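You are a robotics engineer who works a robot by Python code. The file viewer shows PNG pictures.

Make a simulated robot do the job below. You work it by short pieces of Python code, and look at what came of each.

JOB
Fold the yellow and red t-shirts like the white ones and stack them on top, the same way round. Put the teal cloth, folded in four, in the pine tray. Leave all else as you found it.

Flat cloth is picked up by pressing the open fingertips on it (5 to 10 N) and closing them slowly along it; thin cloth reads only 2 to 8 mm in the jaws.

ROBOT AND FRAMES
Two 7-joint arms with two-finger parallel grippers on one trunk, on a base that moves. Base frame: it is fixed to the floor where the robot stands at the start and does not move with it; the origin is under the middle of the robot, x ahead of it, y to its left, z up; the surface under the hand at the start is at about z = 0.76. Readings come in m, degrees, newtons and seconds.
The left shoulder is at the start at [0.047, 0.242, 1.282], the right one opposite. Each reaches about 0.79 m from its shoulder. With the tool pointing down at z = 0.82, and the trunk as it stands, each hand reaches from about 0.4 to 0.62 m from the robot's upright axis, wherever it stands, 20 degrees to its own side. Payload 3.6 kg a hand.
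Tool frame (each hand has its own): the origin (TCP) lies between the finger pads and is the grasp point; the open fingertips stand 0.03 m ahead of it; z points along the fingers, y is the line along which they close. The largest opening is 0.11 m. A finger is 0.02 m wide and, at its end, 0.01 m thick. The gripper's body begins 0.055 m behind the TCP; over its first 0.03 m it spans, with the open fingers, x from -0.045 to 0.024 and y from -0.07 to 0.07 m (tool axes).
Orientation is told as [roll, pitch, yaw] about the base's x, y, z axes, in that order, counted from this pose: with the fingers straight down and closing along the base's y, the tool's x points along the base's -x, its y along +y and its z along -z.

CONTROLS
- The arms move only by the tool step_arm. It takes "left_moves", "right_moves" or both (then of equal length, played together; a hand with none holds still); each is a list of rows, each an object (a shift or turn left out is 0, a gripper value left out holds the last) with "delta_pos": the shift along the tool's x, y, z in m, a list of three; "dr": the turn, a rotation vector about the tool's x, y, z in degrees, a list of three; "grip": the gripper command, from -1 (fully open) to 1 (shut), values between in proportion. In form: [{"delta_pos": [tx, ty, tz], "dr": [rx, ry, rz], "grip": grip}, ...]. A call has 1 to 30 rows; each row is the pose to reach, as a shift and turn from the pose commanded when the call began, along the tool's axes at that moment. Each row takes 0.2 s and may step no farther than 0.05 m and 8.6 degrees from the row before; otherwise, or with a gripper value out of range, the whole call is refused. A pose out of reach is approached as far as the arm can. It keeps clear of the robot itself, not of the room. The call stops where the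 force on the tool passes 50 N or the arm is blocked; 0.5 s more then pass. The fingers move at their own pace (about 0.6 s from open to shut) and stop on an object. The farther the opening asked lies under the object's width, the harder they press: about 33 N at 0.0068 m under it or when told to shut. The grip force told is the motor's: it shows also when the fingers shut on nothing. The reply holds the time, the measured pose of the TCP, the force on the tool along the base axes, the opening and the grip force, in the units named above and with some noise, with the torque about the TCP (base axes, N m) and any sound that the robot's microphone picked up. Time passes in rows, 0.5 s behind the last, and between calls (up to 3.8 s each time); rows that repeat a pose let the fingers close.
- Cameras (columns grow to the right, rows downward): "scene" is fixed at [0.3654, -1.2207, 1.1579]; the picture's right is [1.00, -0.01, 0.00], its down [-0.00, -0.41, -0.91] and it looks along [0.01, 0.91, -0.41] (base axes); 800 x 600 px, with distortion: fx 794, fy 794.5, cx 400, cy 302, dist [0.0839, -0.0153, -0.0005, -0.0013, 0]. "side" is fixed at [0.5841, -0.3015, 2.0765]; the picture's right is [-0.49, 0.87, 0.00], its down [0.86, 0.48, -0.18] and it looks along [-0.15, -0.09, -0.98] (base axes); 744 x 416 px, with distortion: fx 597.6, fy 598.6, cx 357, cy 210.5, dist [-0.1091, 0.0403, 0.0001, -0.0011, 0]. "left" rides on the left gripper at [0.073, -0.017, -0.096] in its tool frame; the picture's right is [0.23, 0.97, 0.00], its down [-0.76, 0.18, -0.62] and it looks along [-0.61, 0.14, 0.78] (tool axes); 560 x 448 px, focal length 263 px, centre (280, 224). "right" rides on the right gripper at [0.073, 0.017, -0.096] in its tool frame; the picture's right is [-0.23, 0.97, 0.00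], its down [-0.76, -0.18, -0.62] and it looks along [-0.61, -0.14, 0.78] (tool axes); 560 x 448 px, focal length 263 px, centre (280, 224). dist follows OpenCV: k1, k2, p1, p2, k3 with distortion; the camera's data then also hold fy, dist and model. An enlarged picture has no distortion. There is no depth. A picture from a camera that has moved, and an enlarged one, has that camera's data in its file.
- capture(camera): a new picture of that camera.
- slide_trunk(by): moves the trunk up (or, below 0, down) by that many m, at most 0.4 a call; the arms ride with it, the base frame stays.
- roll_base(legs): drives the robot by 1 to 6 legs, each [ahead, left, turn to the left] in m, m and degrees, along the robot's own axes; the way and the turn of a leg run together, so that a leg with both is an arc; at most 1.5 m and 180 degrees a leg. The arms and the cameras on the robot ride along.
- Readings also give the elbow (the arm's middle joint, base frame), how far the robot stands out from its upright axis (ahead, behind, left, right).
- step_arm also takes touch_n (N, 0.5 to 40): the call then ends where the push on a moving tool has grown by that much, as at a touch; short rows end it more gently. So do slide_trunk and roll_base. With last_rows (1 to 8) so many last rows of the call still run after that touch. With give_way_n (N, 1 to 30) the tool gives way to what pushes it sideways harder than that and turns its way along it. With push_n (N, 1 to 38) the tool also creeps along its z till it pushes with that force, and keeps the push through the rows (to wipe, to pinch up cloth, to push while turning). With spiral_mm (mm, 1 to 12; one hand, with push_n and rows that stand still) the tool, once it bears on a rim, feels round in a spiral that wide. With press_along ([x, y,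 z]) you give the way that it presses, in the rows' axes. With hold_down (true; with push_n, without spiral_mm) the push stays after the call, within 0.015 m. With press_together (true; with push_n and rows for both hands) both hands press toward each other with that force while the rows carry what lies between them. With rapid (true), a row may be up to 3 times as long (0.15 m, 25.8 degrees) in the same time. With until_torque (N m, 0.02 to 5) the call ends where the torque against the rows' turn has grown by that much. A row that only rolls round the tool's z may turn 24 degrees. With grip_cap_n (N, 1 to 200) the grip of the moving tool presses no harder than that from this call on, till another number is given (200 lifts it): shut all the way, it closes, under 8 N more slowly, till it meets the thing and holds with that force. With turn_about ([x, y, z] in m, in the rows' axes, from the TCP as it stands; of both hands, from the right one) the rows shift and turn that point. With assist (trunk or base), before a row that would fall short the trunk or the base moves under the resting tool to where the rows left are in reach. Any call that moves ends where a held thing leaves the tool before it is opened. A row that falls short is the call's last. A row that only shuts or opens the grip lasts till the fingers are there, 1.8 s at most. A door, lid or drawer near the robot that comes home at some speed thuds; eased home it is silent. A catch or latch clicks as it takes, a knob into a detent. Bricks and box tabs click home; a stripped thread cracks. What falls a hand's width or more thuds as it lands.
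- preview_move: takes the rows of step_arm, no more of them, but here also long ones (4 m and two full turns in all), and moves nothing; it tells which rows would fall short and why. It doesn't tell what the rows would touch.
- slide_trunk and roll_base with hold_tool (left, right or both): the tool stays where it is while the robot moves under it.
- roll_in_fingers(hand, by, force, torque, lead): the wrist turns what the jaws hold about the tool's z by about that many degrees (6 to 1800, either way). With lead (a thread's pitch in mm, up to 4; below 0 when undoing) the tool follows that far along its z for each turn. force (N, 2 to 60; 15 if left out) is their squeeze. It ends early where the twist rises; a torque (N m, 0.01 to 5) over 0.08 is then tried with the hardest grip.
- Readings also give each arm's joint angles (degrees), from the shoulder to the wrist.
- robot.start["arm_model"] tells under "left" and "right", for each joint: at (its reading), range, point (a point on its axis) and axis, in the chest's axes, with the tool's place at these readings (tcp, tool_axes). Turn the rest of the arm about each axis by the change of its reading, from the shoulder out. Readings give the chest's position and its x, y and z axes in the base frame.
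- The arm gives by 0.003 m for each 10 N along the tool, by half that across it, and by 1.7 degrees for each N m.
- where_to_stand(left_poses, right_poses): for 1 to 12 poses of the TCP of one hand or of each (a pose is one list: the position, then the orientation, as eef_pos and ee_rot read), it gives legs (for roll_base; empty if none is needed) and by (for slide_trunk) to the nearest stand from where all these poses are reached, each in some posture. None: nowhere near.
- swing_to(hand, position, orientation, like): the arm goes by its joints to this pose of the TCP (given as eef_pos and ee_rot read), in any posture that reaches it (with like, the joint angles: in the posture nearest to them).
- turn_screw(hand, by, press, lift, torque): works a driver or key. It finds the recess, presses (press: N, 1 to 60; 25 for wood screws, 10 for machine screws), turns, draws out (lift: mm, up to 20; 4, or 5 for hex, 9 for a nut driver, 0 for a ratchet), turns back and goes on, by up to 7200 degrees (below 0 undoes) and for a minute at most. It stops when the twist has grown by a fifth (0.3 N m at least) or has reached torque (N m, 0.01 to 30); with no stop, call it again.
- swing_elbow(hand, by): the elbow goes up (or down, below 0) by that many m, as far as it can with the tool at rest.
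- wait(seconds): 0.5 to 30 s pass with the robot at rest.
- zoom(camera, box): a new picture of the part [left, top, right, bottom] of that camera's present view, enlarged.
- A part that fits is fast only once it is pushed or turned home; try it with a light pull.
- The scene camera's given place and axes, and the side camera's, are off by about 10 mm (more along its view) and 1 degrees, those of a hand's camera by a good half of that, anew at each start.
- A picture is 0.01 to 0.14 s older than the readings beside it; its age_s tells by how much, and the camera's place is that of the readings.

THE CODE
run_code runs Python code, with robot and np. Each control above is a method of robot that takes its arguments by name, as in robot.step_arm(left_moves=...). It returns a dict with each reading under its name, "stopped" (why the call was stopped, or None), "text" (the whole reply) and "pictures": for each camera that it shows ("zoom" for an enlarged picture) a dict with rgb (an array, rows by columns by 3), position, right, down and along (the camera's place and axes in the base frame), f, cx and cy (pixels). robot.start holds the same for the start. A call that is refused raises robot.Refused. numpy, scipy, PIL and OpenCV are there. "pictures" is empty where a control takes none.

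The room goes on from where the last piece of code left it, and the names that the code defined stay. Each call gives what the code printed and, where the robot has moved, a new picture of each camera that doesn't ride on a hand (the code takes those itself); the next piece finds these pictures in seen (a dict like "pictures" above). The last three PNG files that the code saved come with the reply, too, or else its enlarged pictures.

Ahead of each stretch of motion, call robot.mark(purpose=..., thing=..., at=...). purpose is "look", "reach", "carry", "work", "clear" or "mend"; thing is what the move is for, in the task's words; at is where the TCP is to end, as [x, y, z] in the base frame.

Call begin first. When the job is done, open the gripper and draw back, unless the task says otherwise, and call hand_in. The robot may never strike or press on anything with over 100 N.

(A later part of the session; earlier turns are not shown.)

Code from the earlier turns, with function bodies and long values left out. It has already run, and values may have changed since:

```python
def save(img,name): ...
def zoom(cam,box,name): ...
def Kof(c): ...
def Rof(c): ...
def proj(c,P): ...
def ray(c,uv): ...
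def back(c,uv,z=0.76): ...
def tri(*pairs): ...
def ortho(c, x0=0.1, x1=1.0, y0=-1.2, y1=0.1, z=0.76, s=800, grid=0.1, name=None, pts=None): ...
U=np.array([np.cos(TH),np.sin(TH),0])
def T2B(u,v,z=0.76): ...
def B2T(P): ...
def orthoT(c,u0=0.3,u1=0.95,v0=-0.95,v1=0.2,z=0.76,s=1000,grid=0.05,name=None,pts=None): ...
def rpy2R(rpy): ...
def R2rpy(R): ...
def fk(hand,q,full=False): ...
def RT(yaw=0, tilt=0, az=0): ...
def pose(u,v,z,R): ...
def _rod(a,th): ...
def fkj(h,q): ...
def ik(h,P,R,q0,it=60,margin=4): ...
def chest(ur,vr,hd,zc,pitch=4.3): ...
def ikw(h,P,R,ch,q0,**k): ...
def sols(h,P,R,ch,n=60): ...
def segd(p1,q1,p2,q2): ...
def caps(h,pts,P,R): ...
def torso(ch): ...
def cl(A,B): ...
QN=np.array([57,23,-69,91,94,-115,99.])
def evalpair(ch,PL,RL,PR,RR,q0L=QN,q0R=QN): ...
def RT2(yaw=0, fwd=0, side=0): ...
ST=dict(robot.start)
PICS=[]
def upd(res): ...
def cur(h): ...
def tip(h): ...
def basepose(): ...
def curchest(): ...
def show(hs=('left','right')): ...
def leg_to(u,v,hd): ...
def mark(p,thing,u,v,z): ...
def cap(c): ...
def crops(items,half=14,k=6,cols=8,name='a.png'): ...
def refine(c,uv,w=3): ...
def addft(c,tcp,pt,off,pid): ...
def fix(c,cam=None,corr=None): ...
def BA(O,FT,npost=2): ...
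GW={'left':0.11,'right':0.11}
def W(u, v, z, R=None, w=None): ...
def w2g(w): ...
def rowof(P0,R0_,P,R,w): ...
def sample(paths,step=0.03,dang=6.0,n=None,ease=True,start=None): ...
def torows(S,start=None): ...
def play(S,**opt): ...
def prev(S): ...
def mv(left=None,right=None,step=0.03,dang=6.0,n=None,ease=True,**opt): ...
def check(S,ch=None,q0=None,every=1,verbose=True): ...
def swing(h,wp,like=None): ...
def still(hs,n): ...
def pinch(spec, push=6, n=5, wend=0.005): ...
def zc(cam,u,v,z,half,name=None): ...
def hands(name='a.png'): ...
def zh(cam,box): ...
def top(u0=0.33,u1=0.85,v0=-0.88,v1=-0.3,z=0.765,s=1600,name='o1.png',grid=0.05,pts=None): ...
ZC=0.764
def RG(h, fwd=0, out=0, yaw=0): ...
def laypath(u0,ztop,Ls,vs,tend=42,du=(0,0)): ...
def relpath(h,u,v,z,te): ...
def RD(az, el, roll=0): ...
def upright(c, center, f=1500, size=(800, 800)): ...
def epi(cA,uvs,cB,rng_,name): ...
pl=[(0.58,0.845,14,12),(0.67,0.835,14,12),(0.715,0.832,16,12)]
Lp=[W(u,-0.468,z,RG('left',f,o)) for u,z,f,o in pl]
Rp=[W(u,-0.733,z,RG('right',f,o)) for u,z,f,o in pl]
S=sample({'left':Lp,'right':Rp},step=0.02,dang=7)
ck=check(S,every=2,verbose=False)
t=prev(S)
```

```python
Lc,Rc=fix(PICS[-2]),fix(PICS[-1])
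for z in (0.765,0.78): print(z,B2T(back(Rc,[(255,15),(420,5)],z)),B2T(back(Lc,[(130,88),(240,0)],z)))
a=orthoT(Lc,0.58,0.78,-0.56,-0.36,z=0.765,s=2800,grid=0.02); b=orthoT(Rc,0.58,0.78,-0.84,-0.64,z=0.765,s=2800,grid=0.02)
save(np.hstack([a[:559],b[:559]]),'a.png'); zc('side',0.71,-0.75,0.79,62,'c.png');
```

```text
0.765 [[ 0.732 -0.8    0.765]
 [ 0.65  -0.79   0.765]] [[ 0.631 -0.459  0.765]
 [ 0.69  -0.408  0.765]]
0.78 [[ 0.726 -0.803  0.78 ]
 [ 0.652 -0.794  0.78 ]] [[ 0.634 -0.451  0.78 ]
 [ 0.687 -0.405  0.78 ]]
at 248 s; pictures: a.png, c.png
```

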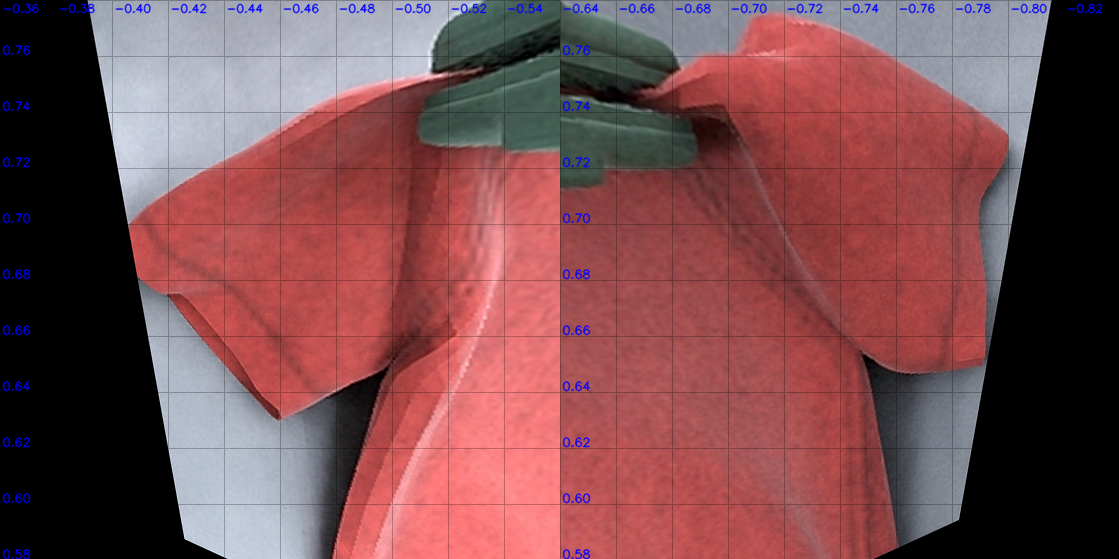

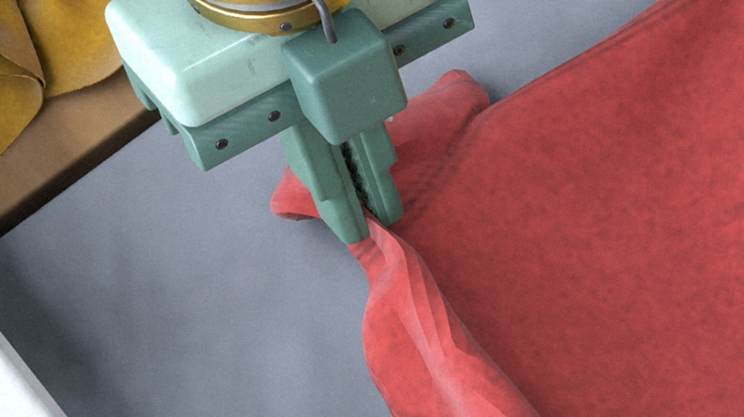

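```python
pl=[(0.728,0.805,14,11),(0.738,0.773,10,10)]
Lp=[W(u,-0.470,z,RG('left',f,o)) for u,z,f,o in pl]
Rp=[W(u,-0.735,z,RG('right',f,o)) for u,z,f,o in pl]
S=sample({'left':Lp,'right':Rp},step=0.012,dang=7)
t=prev(S); print(len(S['left']),t)
if t.startswith('every row'):
    play(S); show()
    mark('clear','red t-shirt',0.60,-0.6,0.95)
    S1={'left':[W(0.741,-0.470,0.774,RG('left',8,10),0.022),W(0.743,-0.470,0.775,RG('left',6,10),0.04)],'right':[W(0.741,-0.735,0.774,RG('right',8,10),0.022),W(0.743,-0.735,0.775,RG('right',6,10),0.04)]}
    st0={h:S1[h][-1] for h in S1}; GW.update(left=0.04,right=0.04)
    S2=sample({'left':[W(0.74,-0.465,0.82,RG('left',8,8)),W(0.68,-0.37,0.89,RT2(-45,5))],'right':[W(0.74,-0.74,0.82,RG('right',8,8)),W(0.60,-0.80,0.90,RT2(45,3))]},step=0.03,start=st0); GW.update(left=0,right=0)
    play({h:S1[h]+S2[h] for h in S1}); show(); hands('a.png'); top(0.35,0.85,-0.9,-0.3,z=0.765,s=1700); zs1=zc('scene',0.6,-0.6,0.8,330,'b.png')
```

```text
8 every row is in reach
t 250.1 stopped None base [ 0.114 -0.602 -0.1  ] chest z 1.1726
  left tip [ 0.738 -0.47   0.773] rot [10.3, -9.6, -111.9] F [-0.4, 0.0, 0.2] w 0.0029 gf 4.3 q [ 78.  22. -88.  61.  97. -73. -30.]
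  right tip [ 0.738 -0.735  0.773] rot [-10.2, -9.7, 71.2] F [0.3, 0.1, 0.9] w 0.0038 gf 8.0 q [ 69.  20. -69.  61.  87. -84. -30.]
t 253.6 stopped None base [ 0.114 -0.602 -0.1  ] chest z 1.1726
  left tip [ 0.681 -0.369  0.891] rot [3.3, -3.6, -65.3] F [-0.5, -0.5, 0.1] w 0.0399 gf 0.1 q [ 98.  40. -98.  87. 113. -92.  30.]
  right tip [ 0.6 -0.8  0.9] rot [-2.2, -2.2, 25.1] F [0.4, -0.1, 0.6] w 0.0398 gf 0.0 q [  84.   44.  -79.  107.  113. -112.   52.]
at 254 s; pictures: scene, side, a.png, o1.png, b.png
```

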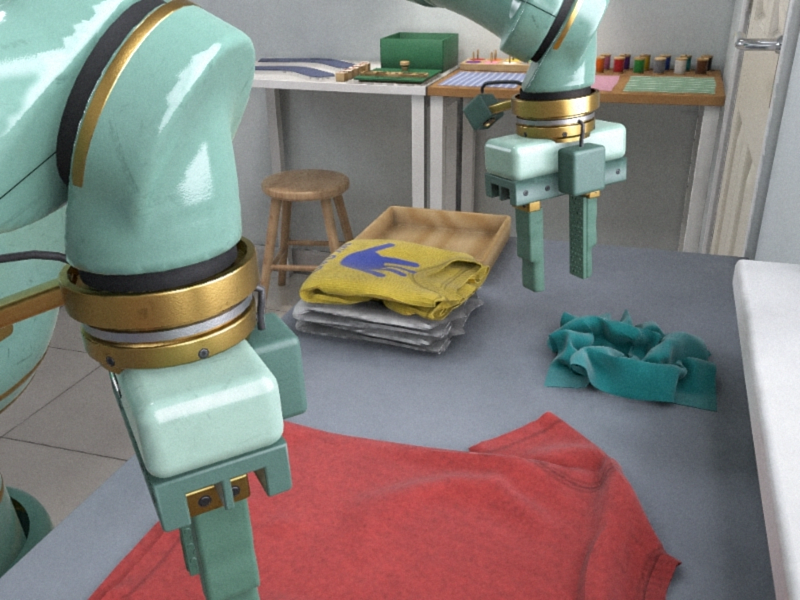

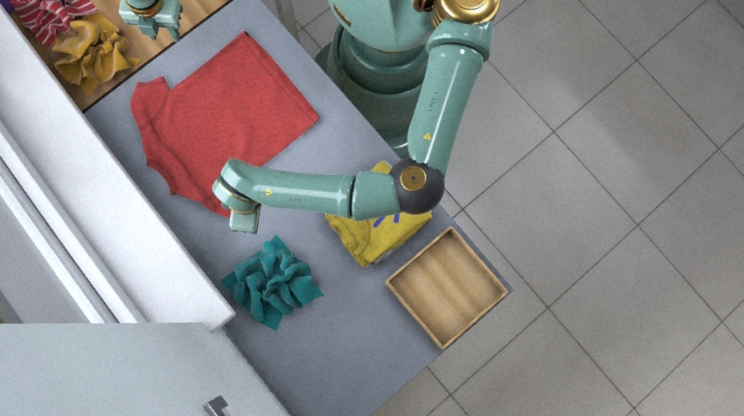

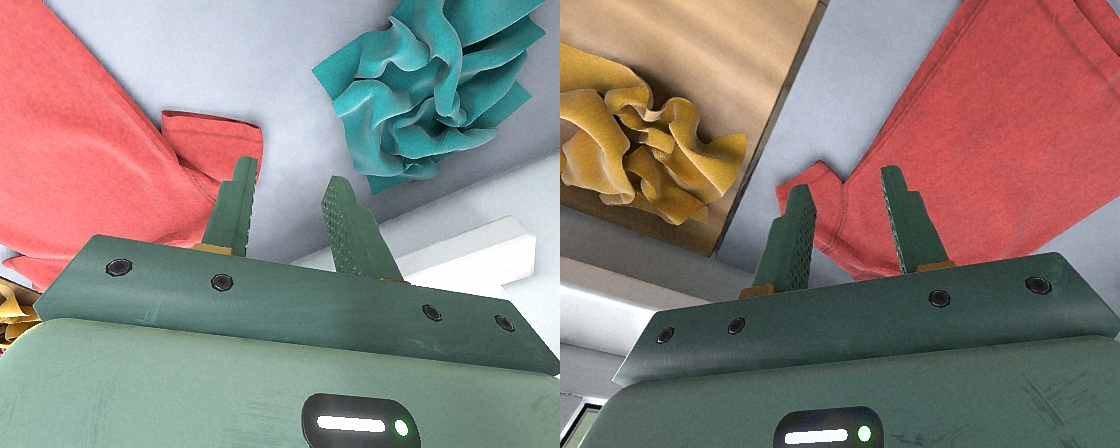

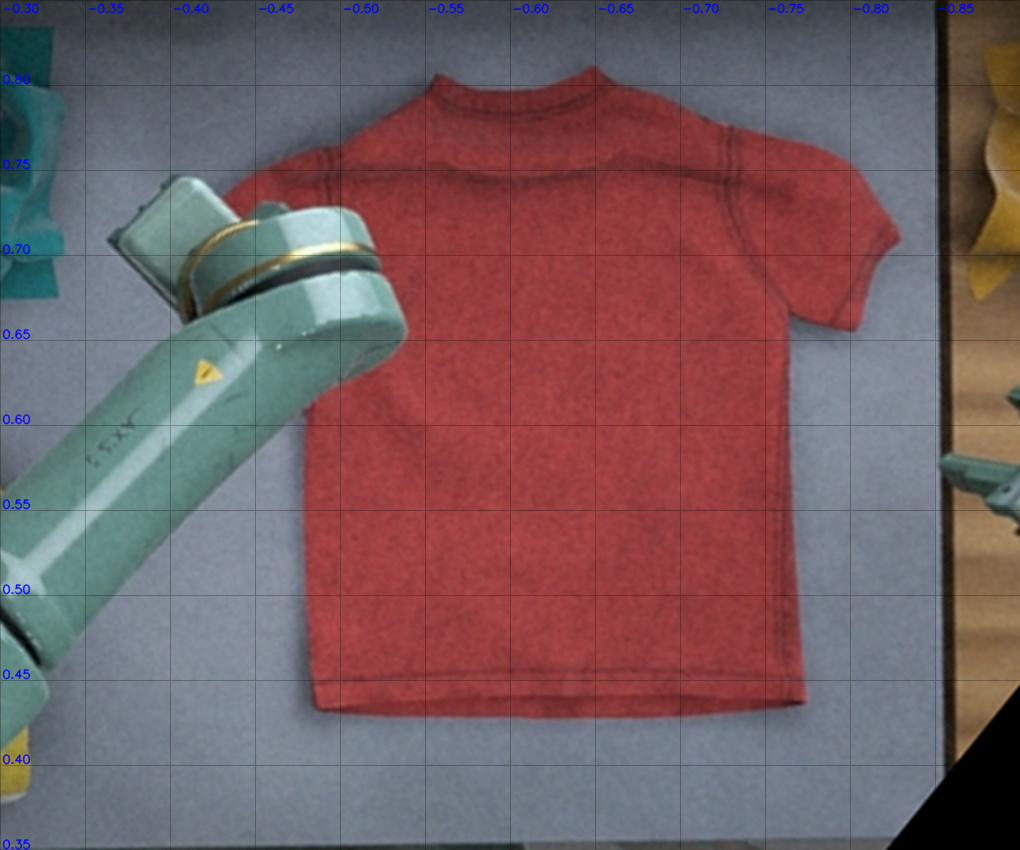

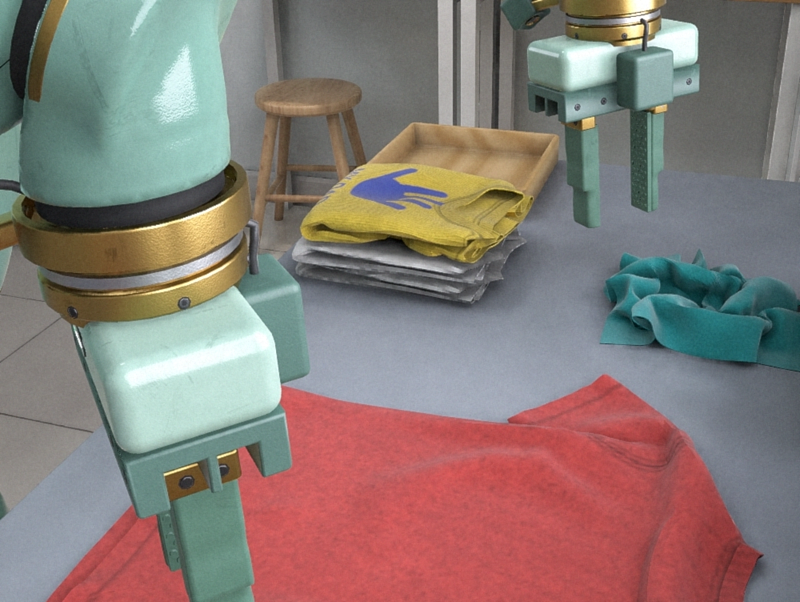

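```python
zl=zh('left',[100,70,300,230]); zr=zh('right',[190,110,390,270])
a=orthoT(fix(zl),0.6,0.8,-0.56,-0.36,z=0.767,s=2800,grid=0.02); b=orthoT(fix(zr),0.6,0.8,-0.87,-0.67,z=0.767,s=2800,grid=0.02)
save(np.hstack([a[:559],b[:559]]),'a.png')
zs1=zc('scene',0.70,-0.45,0.77,110,'b.png')
orthoT(fix(zs1),0.6,0.8,-0.56,-0.36,z=0.767,s=2800,grid=0.02,name='o1.png');
```

```text
at 254 s; pictures: a.png, b.png, o1.png
```

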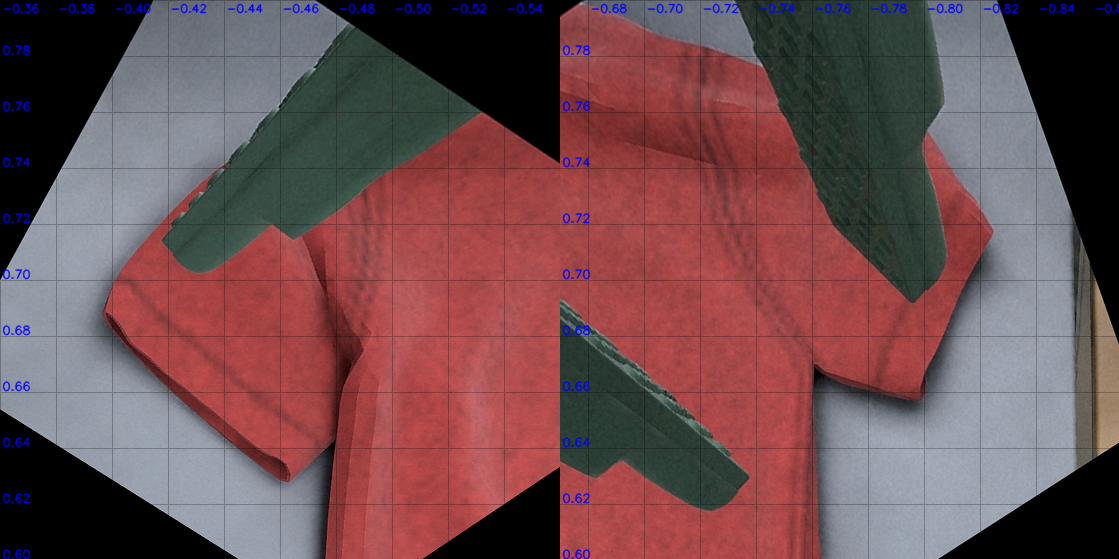

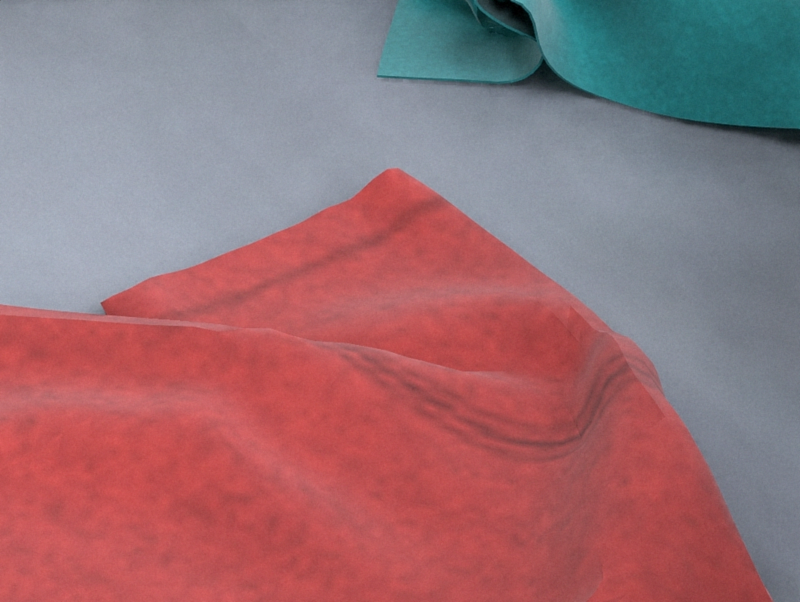

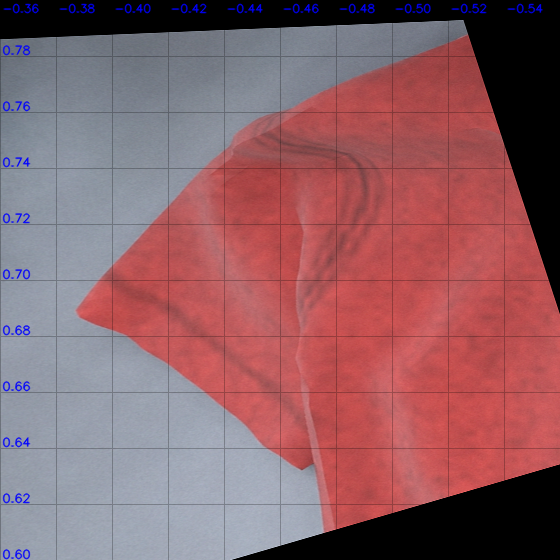

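```python
foldL={'left':[W(0.712,-0.436,ZC+0.035,RT2(34,8,0)),W(0.726,-0.470,ZC+0.075,RT2(20,13,3)),W(0.730,-0.528,ZC+0.090,RT2(4,18,5)),W(0.733,-0.586,ZC+0.060,RT2(-10,22,8)),W(0.735,-0.621,ZC+0.012,RT2(-21,25,10))],
       'right':[W(0.450,-0.524,ZC+0.016,RT2(3,0,3)),W(0.451,-0.535,ZC+0.027,RT2(3,0,10)),W(0.452,-0.549,ZC+0.031,RT2(3,0,18)),W(0.453,-0.565,ZC+0.022,RT2(3,0,26)),W(0.453,-0.574,ZC+0.011,RT2(3,0,32))]}
test={'left':[W(0.692,-0.430,ZC,RT2(48,0,0))]+foldL['left']+[W(0.74,-0.675,ZC+0.011,RT2(-21,28,0))],'right':[W(0.45,-0.508,ZC,RT2(3))]+foldL['right']+[W(0.455,-0.63,ZC+0.009,RT2(3,0,8))]}
c,Cc=curchest()
for du in (0,0.03):
    print(du); check(test,(c+U*du,Cc),{'left':ST['left_joint angles'],'right':QN})
```

```text
0
0 eL 0.000 eR 0.000 arm 0.118 tor 0.076 sill 0.068 [  89.   22. -109.   64.  113.  -77.  113.] [  57.   -3.  -83.   91.   89. -121.  127.]
1 eL 0.000 eR 0.000 arm 0.119 tor 0.065 sill 0.079 [  93.   24. -109.   72.  105.  -74.  106.] [  57.    2.  -81.   98.   90. -121.  128.]
2 eL 0.000 eR 0.000 arm 0.111 tor 0.057 sill 0.097 [  97.   20. -109.   74.  102.  -77.  100.] [  55.    8.  -78.  106.   87. -116.  123.]
3 eL 0.000 eR 0.000 arm 0.095 tor 0.052 sill 0.093 [  98.   12. -109.   72.   98.  -80.   93.] [  50.   15.  -73.  112.   82. -108.  115.]
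4 eL 0.000 eR 0.000 arm 0.084 tor 0.055 sill 0.095 [  93.   -1. -111.   61.   92.  -79.   83.] [ 43.  22. -68. 116.  76. -96. 103.]
5 eL 0.000 eR 0.000 arm 0.076 tor 0.060 sill 0.091 [  86.  -11. -114.   46.   86.  -75.   69.] [ 38.  26. -64. 116.  74. -86.  92.]
6 eL 0.000 eR 0.000 arm 0.037 tor 0.060 sill 0.090 [  84.  -15. -112.   41.   82.  -64.   69.] [  50.   23.  -74.  116.   86. -116.  117.]
6 eL 0.000 eR 0.000 arm 0.037 tor 0.060 sill 0.090 [  84.  -15. -112.   41.   82.  -64.   69.] [  50.   23.  -74.  116.   86. -116.  117.]
0.03
0 eL 0.000 eR 0.000 arm 0.128 tor 0.050 sill 0.068 [  90.   26. -111.   75.  109.  -75.  120.] [  56.   -3.  -86.   96.   90. -123.  133.]
1 eL 0.000 eR 0.000 arm 0.119 tor 0.037 sill 0.079 [  94.   28. -110.   82.  101.  -73.  113.] [  56.    2.  -84.  103.   91. -123.  134.]
2 eL 0.000 eR 0.000 arm 0.111 tor 0.028 sill 0.097 [  98.   23. -110.   84.   99.  -78.  107.] [  54.    8.  -80.  111.   86. -118.  129.]
3 eL 0.000 eR 0.000 arm 0.095 tor 0.023 sill 0.093 [  99.   14. -110.   82.   96.  -81.  101.] [  49.   15.  -75.  117.   80. -109.  120.]
4 eL 0.000 eR 0.000 arm 0.084 tor 0.026 sill 0.095 [  95.    2. -112.   72.   91.  -82.   91.] [ 42.  23. -71. 121.  74. -97. 107.]
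5 eL 0.000 eR 0.000 arm 0.081 tor 0.032 sill 0.091 [  88.   -7. -115.   58.   85.  -79.   79.] [ 37.  27. -67. 121.  70. -86.  97.]
6 eL 0.000 eR 0.000 arm 0.054 tor 0.031 sill 0.090 [  85.  -11. -113.   55.   78.  -69.   80.] [  48.   24.  -76.  121.   85. -117.  122.]
6 eL 0.000 eR 0.000 arm 0.054 tor 0.031 sill 0.090 [  85.  -11. -113.   55.   78.  -69.   80.] [  48.   24.  -76.  121.   85. -117.  122.]
at 254 s; pictures: none, as the robot has not moved
```

```python
Lp=[W(0.685,-0.395,0.865,RT2(-10,3)),W(0.69,-0.422,0.82,RT2(35,0)),W(0.692,-0.430,0.79,RT2(48)),W(0.692,-0.430,0.771,RT2(48),0.032)]
Rp=[W(0.50,-0.68,0.88,RT2(20),0.03),W(0.455,-0.545,0.83,RT2(5)),W(0.450,-0.510,0.79,RT2(3)),W(0.450,-0.508,0.769,RT2(3))]
S=sample({'left':Lp,'right':Rp},step=0.03,dang=7.5)
ck=check(S,every=2,verbose=False); t=prev(S); print(len(S['left']),ck,t)
if t.startswith('every row'):
    mark('reach','red t-shirt',0.692,-0.43,0.795)
    play(S); show()
    a=zh('left',[200,90,390,242]); b=zh('right',[190,90,380,242]); save(np.hstack([a['rgb'],b['rgb']]),'a.png')
```

```text
18 {'e': 0.0, 'arm': 0.114, 'tor': 0.054, 'sill': 0.069} every row is in reach
t 257.6 stopped None base [ 0.114 -0.602 -0.1  ] chest z 1.1721
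  left tip [ 0.691 -0.43   0.77 ] rot [0.3, -0.4, 27.3] F [-0.3, -0.1, 0.3] w 0.0339 gf 0.0 q [  91.   22. -111.   66.  114.  -76.  114.]
  right tip [ 0.45  -0.507  0.769] rot [0.0, 0.1, -17.2] F [0.2, -0.2, 0.2] w 0.0308 gf 0.0 q [  76.   -4. -101.   92.   96.  -99.  127.]
at 258 s; pictures: scene, side, a.png
```

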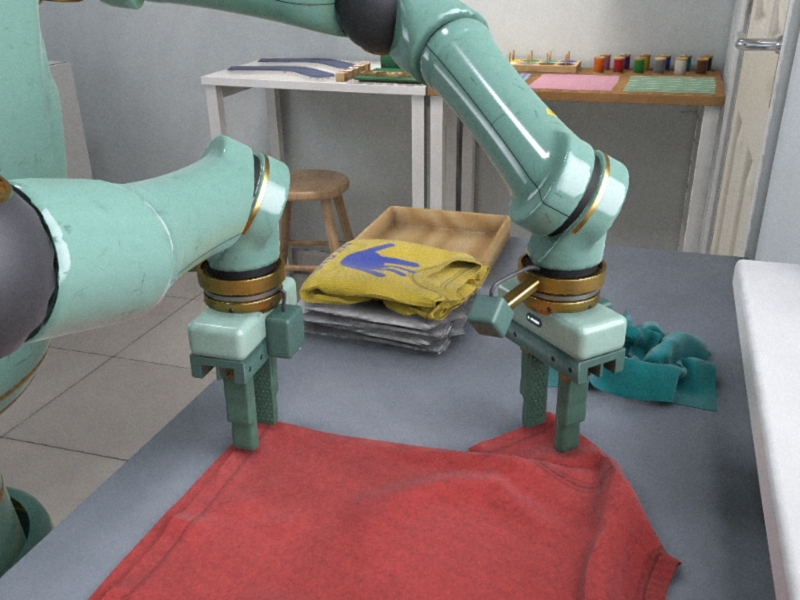

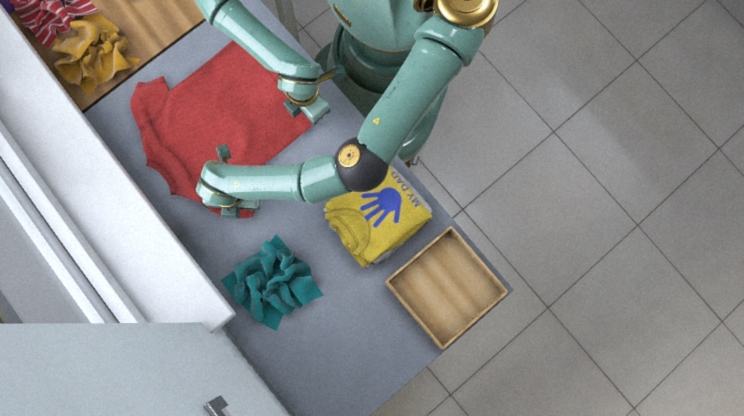

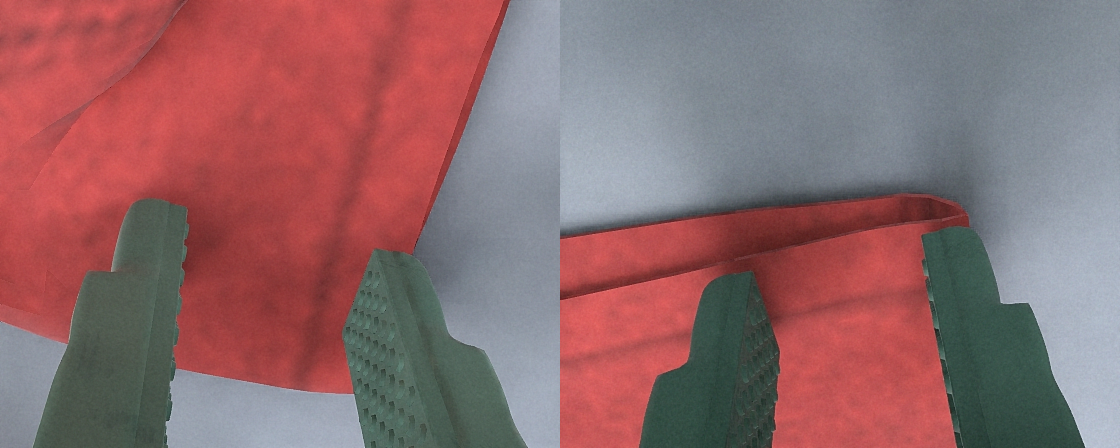

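```python
upd(robot.step_arm(**still(['left','right'],6),push_n=6)); show()
pinch({'left':-cur('left')[1][:,1],'right':-cur('right')[1][:,1]}); show()
a=zh('left',[230,120,370,232]); b=zh('right',[210,120,350,232]); save(np.hstack([a['rgb'],b['rgb']]),'c.png')
if min(ST['left_width'],ST['right_width'])>0.003:
    S=sample(foldL,step=0.02,dang=6)
    ck=check(S,every=2,verbose=False); t=prev(S); print(len(S['left']),ck,t)
    if t.startswith('every row'):
        mark('work','red t-shirt',0.735,-0.62,0.80)
        play(S); show(); hands(); top(0.38,0.85,-0.88,-0.4,s=1800)
```

```text
t 259.0 stopped None base [ 0.114 -0.602 -0.1  ] chest z 1.1724
  left tip [ 0.691 -0.43   0.764] rot [0.3, -0.4, 27.3] F [-0.2, 1.0, 6.2] w 0.0339 gf 0.5 q [  90.   21. -111.   64.  113.  -76.  113.]
  right tip [ 0.45  -0.507  0.764] rot [0.0, 0.0, -17.1] F [-0.2, -1.2, 6.6] w 0.0308 gf 0.3 q [  75.   -4. -101.   91.   96.  -98.  126.]
t 260.6 stopped None base [ 0.114 -0.602 -0.1  ] chest z 1.1723
  left tip [ 0.702 -0.44   0.764] rot [0.3, -0.3, 27.7] F [-1.1, 1.4, 5.0] w 0.0043 gf 11.3 q [  89.   18. -110.   59.  115.  -77.  112.]
  right tip [ 0.45  -0.519  0.764] rot [0.0, 0.3, -17.3] F [0.7, 1.7, 6.8] w 0.0041 gf 8.2 q [  75.   -2. -101.   93.   95.  -98.  126.]
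19 {'e': 0.0, 'arm': 0.076, 'tor': 0.053, 'sill': 0.059} every row is in reach
t 265.0 stopped None base [ 0.114 -0.602 -0.1  ] chest z 1.1735
  left tip [ 0.734 -0.621  0.774] rot [19.0, -19.2, -47.1] F [-0.9, 0.0, 1.0] w 0.0041 gf 10.8 q [  86.  -11. -114.   46.   86.  -74.   69.]
  right tip [ 0.453 -0.575  0.773] rot [31.8, -1.5, -17.9] F [0.4, 0.0, 0.7] w 0.0038 gf 7.8 q [ 61.  30. -90. 116.  72. -65. 100.]
at 265 s; pictures: scene, side, c.png, a.png, o1.png
```

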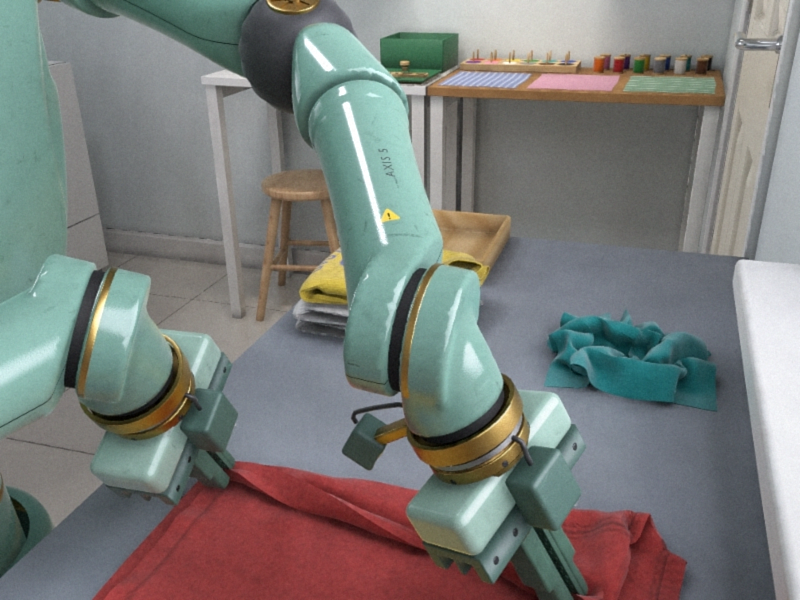

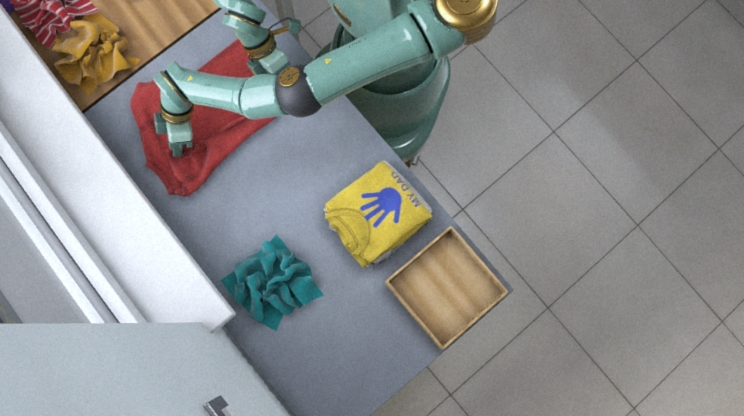

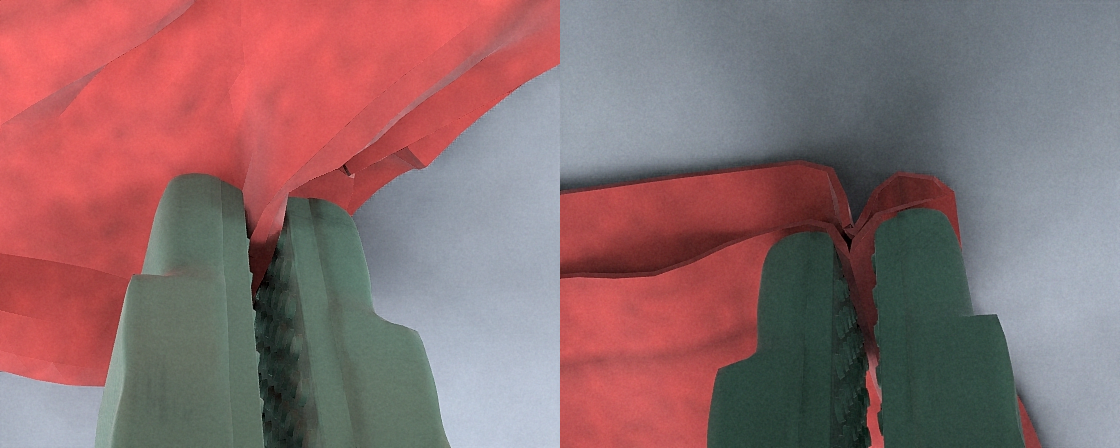

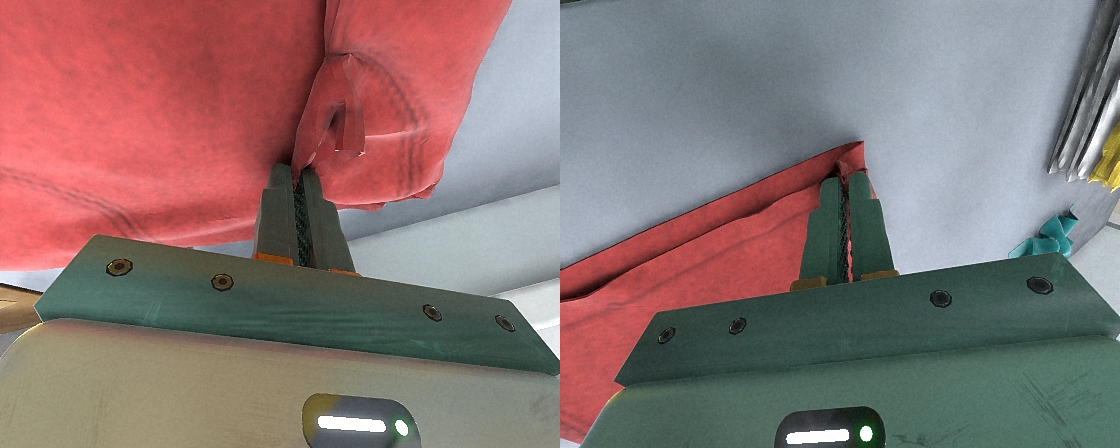

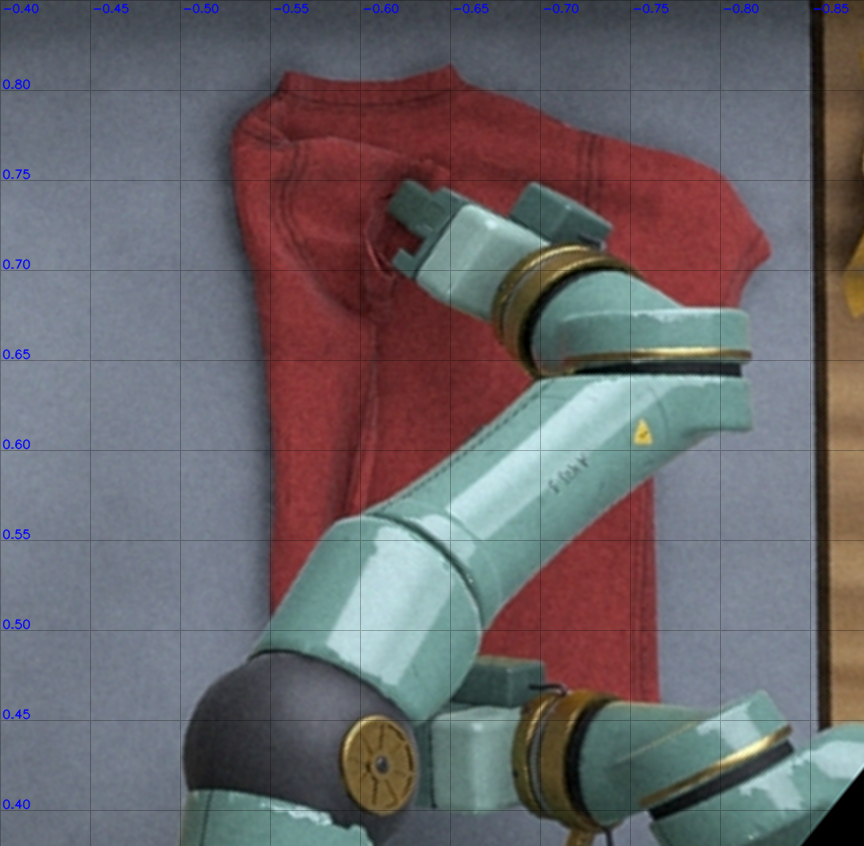

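```python
import inspect
show(['left','right'])
print(basepose(), GW)
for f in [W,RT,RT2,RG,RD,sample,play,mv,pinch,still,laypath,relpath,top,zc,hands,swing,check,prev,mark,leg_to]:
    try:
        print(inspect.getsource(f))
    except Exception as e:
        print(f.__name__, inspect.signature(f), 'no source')
```

```text
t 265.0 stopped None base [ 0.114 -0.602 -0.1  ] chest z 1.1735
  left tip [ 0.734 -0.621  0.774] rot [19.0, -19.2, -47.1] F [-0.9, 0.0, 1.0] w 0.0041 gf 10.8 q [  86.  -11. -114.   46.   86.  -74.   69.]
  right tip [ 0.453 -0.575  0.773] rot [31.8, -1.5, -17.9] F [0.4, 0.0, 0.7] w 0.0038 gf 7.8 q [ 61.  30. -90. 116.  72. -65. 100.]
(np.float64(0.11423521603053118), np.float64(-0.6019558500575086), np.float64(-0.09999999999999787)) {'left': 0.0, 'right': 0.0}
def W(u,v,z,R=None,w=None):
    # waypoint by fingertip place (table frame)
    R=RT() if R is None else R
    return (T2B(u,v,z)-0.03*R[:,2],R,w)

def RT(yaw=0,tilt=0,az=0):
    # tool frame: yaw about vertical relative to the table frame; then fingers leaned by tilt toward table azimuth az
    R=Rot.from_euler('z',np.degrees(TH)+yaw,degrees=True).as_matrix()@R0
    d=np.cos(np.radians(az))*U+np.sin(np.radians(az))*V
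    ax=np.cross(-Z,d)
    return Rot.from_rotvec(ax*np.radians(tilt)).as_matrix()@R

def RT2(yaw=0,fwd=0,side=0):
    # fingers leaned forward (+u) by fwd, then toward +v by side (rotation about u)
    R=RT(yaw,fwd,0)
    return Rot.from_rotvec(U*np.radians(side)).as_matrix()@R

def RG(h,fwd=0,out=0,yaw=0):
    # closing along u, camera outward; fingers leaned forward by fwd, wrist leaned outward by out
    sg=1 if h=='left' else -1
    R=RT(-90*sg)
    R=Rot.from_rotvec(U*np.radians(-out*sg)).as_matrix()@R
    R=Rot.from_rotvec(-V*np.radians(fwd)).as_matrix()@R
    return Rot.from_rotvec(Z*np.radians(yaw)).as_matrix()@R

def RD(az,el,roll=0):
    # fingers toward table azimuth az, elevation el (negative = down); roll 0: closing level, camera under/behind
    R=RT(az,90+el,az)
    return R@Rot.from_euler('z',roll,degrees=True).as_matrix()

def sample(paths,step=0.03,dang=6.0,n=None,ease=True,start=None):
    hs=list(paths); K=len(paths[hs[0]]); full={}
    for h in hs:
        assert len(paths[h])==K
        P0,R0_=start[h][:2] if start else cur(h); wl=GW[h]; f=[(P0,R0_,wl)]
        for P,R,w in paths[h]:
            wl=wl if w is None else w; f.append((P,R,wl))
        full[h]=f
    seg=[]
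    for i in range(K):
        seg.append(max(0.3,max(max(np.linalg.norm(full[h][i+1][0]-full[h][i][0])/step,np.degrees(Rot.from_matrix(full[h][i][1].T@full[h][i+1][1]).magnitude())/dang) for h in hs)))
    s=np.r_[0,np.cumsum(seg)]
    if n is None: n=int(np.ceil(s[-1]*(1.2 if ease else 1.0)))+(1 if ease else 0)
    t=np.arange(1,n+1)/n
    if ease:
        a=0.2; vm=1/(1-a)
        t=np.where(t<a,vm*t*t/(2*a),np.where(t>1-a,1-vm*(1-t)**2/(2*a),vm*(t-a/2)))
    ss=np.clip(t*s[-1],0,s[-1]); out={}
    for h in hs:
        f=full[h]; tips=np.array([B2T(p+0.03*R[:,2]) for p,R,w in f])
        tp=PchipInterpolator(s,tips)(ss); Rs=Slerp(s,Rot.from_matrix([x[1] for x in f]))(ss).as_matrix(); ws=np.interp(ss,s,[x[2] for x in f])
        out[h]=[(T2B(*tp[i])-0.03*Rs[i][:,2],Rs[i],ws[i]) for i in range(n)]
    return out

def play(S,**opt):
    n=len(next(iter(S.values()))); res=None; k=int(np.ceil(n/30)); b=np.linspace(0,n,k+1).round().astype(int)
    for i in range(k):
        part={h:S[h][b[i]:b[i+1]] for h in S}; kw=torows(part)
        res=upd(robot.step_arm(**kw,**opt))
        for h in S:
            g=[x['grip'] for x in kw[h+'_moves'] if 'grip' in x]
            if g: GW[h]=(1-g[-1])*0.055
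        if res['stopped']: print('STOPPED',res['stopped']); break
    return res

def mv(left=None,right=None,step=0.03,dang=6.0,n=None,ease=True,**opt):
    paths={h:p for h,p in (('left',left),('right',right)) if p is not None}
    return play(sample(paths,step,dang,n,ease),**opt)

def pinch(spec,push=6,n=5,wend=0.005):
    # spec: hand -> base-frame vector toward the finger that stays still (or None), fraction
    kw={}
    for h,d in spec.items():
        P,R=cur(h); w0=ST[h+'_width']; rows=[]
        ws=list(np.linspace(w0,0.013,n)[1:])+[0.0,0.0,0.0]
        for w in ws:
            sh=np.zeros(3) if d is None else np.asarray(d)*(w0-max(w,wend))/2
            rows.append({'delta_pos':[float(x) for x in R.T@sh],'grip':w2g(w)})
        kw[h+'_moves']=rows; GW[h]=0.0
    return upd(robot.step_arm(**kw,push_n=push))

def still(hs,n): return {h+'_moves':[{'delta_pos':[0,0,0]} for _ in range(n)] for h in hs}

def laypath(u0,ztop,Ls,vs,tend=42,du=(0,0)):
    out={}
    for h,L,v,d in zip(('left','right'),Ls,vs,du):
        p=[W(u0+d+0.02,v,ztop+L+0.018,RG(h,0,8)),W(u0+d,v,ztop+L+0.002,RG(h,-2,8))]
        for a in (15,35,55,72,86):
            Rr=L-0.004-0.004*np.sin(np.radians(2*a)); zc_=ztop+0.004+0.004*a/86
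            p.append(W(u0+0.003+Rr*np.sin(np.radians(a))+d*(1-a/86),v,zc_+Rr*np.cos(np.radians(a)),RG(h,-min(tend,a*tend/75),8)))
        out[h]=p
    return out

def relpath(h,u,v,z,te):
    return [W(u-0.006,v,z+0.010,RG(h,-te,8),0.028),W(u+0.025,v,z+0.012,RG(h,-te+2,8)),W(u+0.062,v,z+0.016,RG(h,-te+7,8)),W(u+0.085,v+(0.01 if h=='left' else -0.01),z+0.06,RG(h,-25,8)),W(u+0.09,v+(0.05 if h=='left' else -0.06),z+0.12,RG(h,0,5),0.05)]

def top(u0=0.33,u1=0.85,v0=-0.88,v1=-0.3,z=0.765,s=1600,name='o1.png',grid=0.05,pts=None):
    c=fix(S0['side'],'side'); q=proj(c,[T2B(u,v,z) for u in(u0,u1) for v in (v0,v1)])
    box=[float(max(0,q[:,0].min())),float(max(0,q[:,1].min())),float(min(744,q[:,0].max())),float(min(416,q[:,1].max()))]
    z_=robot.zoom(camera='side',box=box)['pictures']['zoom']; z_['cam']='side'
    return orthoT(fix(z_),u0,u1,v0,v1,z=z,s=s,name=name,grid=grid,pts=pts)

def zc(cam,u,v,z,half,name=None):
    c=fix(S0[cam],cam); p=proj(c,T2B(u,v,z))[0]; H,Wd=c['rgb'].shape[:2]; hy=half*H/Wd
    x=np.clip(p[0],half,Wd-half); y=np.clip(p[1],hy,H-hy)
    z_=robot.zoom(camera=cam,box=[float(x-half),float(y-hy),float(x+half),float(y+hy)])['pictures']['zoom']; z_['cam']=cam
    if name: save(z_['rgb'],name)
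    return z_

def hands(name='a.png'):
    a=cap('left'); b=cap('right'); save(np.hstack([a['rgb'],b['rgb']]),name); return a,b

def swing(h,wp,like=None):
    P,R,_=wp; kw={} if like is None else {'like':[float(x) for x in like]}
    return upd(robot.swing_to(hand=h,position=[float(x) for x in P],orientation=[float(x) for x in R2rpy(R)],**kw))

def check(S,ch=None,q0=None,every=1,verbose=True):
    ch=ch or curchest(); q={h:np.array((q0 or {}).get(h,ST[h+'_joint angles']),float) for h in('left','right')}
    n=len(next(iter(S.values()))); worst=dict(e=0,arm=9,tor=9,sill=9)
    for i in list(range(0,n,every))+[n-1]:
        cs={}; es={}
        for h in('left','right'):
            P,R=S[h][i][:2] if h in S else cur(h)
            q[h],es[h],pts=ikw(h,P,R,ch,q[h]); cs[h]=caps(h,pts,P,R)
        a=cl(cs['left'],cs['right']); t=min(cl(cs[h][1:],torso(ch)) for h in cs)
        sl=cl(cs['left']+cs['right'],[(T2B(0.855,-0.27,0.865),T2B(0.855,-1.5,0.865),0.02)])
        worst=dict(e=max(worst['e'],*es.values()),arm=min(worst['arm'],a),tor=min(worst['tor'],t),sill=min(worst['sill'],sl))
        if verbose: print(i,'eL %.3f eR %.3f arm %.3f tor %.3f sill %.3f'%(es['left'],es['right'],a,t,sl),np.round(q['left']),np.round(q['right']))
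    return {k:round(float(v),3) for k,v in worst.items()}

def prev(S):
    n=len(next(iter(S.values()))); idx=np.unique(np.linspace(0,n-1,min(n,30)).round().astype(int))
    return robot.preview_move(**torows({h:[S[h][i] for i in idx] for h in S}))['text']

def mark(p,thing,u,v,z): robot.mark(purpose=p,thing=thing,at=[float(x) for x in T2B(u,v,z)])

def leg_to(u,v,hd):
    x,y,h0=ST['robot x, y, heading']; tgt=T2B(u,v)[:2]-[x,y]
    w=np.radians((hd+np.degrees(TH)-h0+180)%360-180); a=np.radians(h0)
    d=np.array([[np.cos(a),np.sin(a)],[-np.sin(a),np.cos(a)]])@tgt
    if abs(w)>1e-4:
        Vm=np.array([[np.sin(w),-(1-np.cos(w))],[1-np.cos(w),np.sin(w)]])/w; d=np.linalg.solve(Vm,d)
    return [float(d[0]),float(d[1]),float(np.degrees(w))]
at 265 s; pictures: none, as the robot has not moved
```

```python
top(0.36,0.86,-0.88,-0.42,s=2000,name='o1.png')
hands('a.png')
zc('scene',0.6,-0.62,0.77,200,'b.png')
```

```text
at 265 s; pictures: o1.png, a.png, b.png
```

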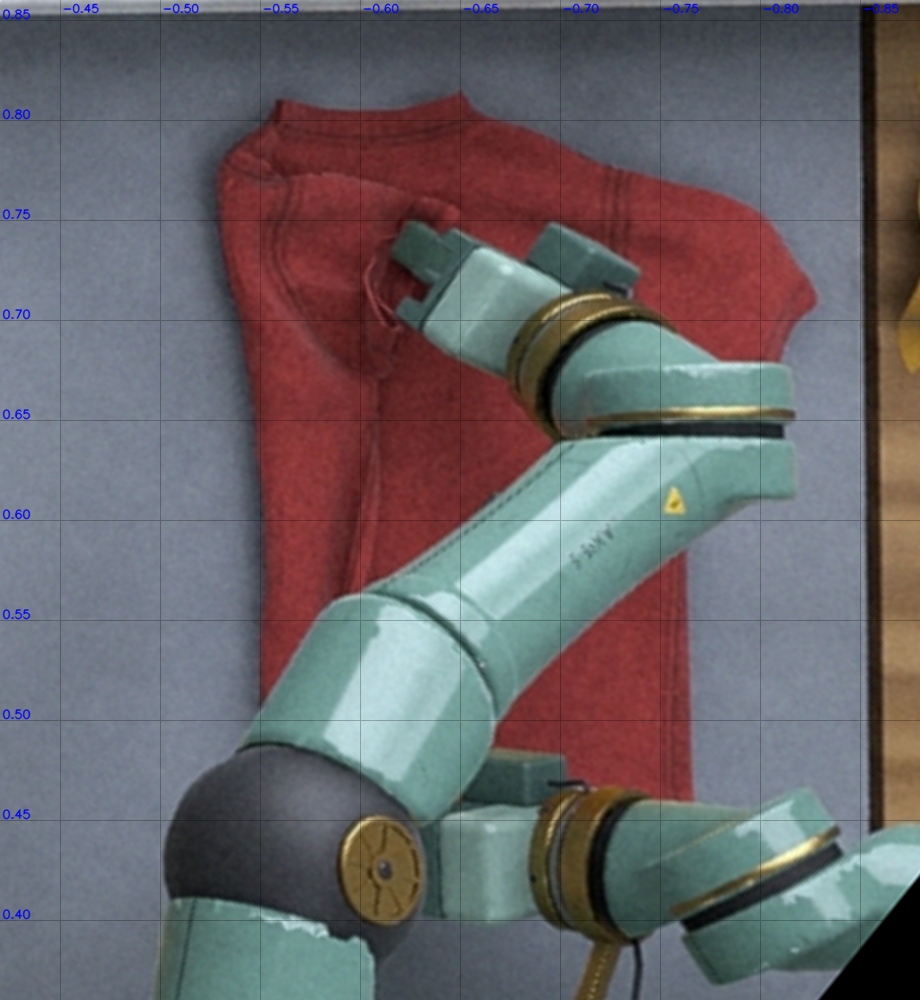

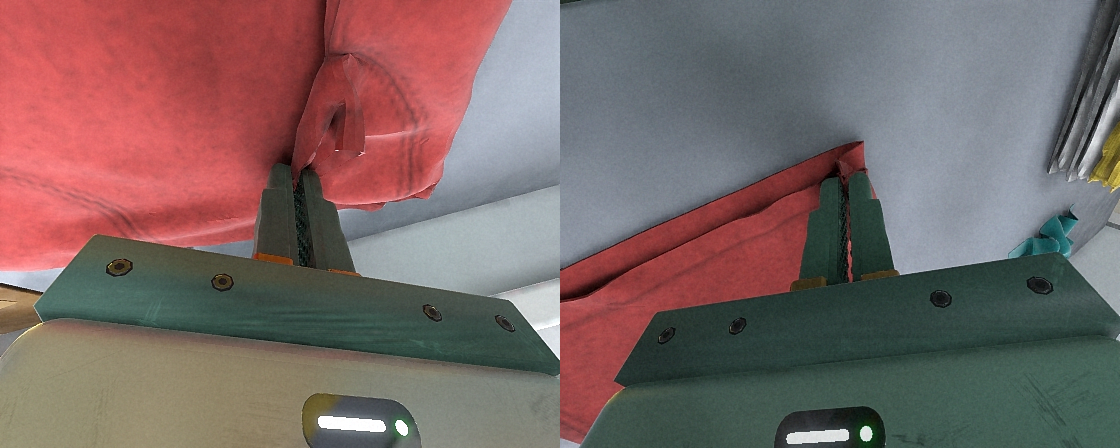

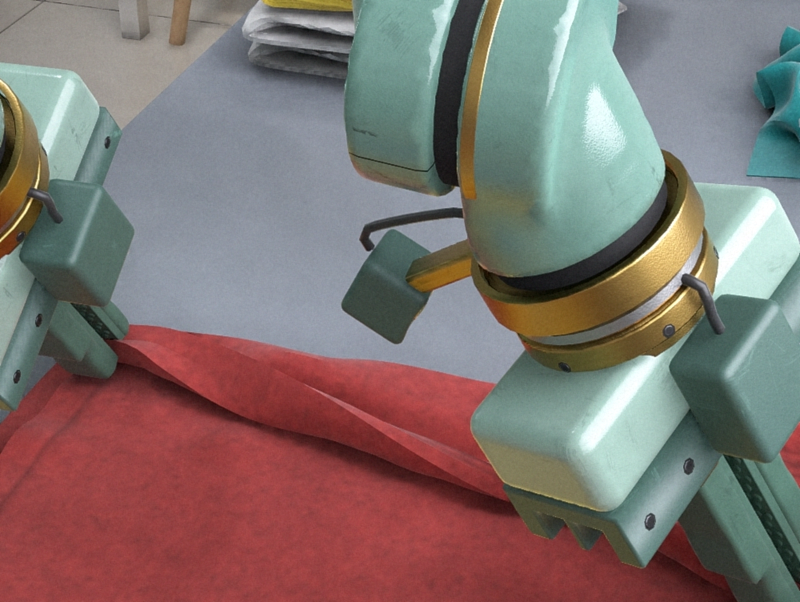

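```python
L=[W(0.735,-0.632,0.774,RT2(-21,25,8),0.020),W(0.738,-0.655,0.774,RT2(-21,27,3),0.030),W(0.741,-0.682,0.776,RT2(-21,28,0),0.034),W(0.725,-0.695,0.815,RT2(-15,22,0),0.034)]
R_=[W(0.453,-0.585,0.773,RT2(3,0,30),0.020),W(0.454,-0.607,0.772,RT2(3,0,24),0.030),W(0.455,-0.635,0.773,RT2(3,0,18),0.034),W(0.452,-0.70,0.815,RT2(3,0,10),0.034)]
S=sample({'left':L,'right':R_},step=0.015)
print(len(S['left']),prev(S)); print(check(S,every=4,verbose=False))
mark('clear','red t-shirt',0.725,-0.695,0.845)
play(S); show(['left','right'])
top(0.36,0.86,-0.88,-0.42,s=2000,name='o1.png')
hands('a.png')
zc('scene',0.6,-0.62,0.77,200,'b.png')
```

```text
12 every row is in reach
{'e': 0.0, 'arm': 0.056, 'tor': 0.062, 'sill': 0.089}
t 267.9 stopped None base [ 0.114 -0.602 -0.1  ] chest z 1.173
  left tip [ 0.726 -0.695  0.815] rot [6.1, -21.5, -36.5] F [-0.2, -0.1, -0.1] w 0.0311 gf 0.0 q [  88.  -17. -108.   40.   93.  -73.   72.]
  right tip [ 0.452 -0.701  0.814] rot [10.4, -0.9, -17.5] F [0.1, 0.1, 0.4] w 0.0312 gf 0.1 q [ 76.  41. -96. 129.  89. -89. 113.]
at 268 s; pictures: scene, side, o1.png, a.png, b.png
```

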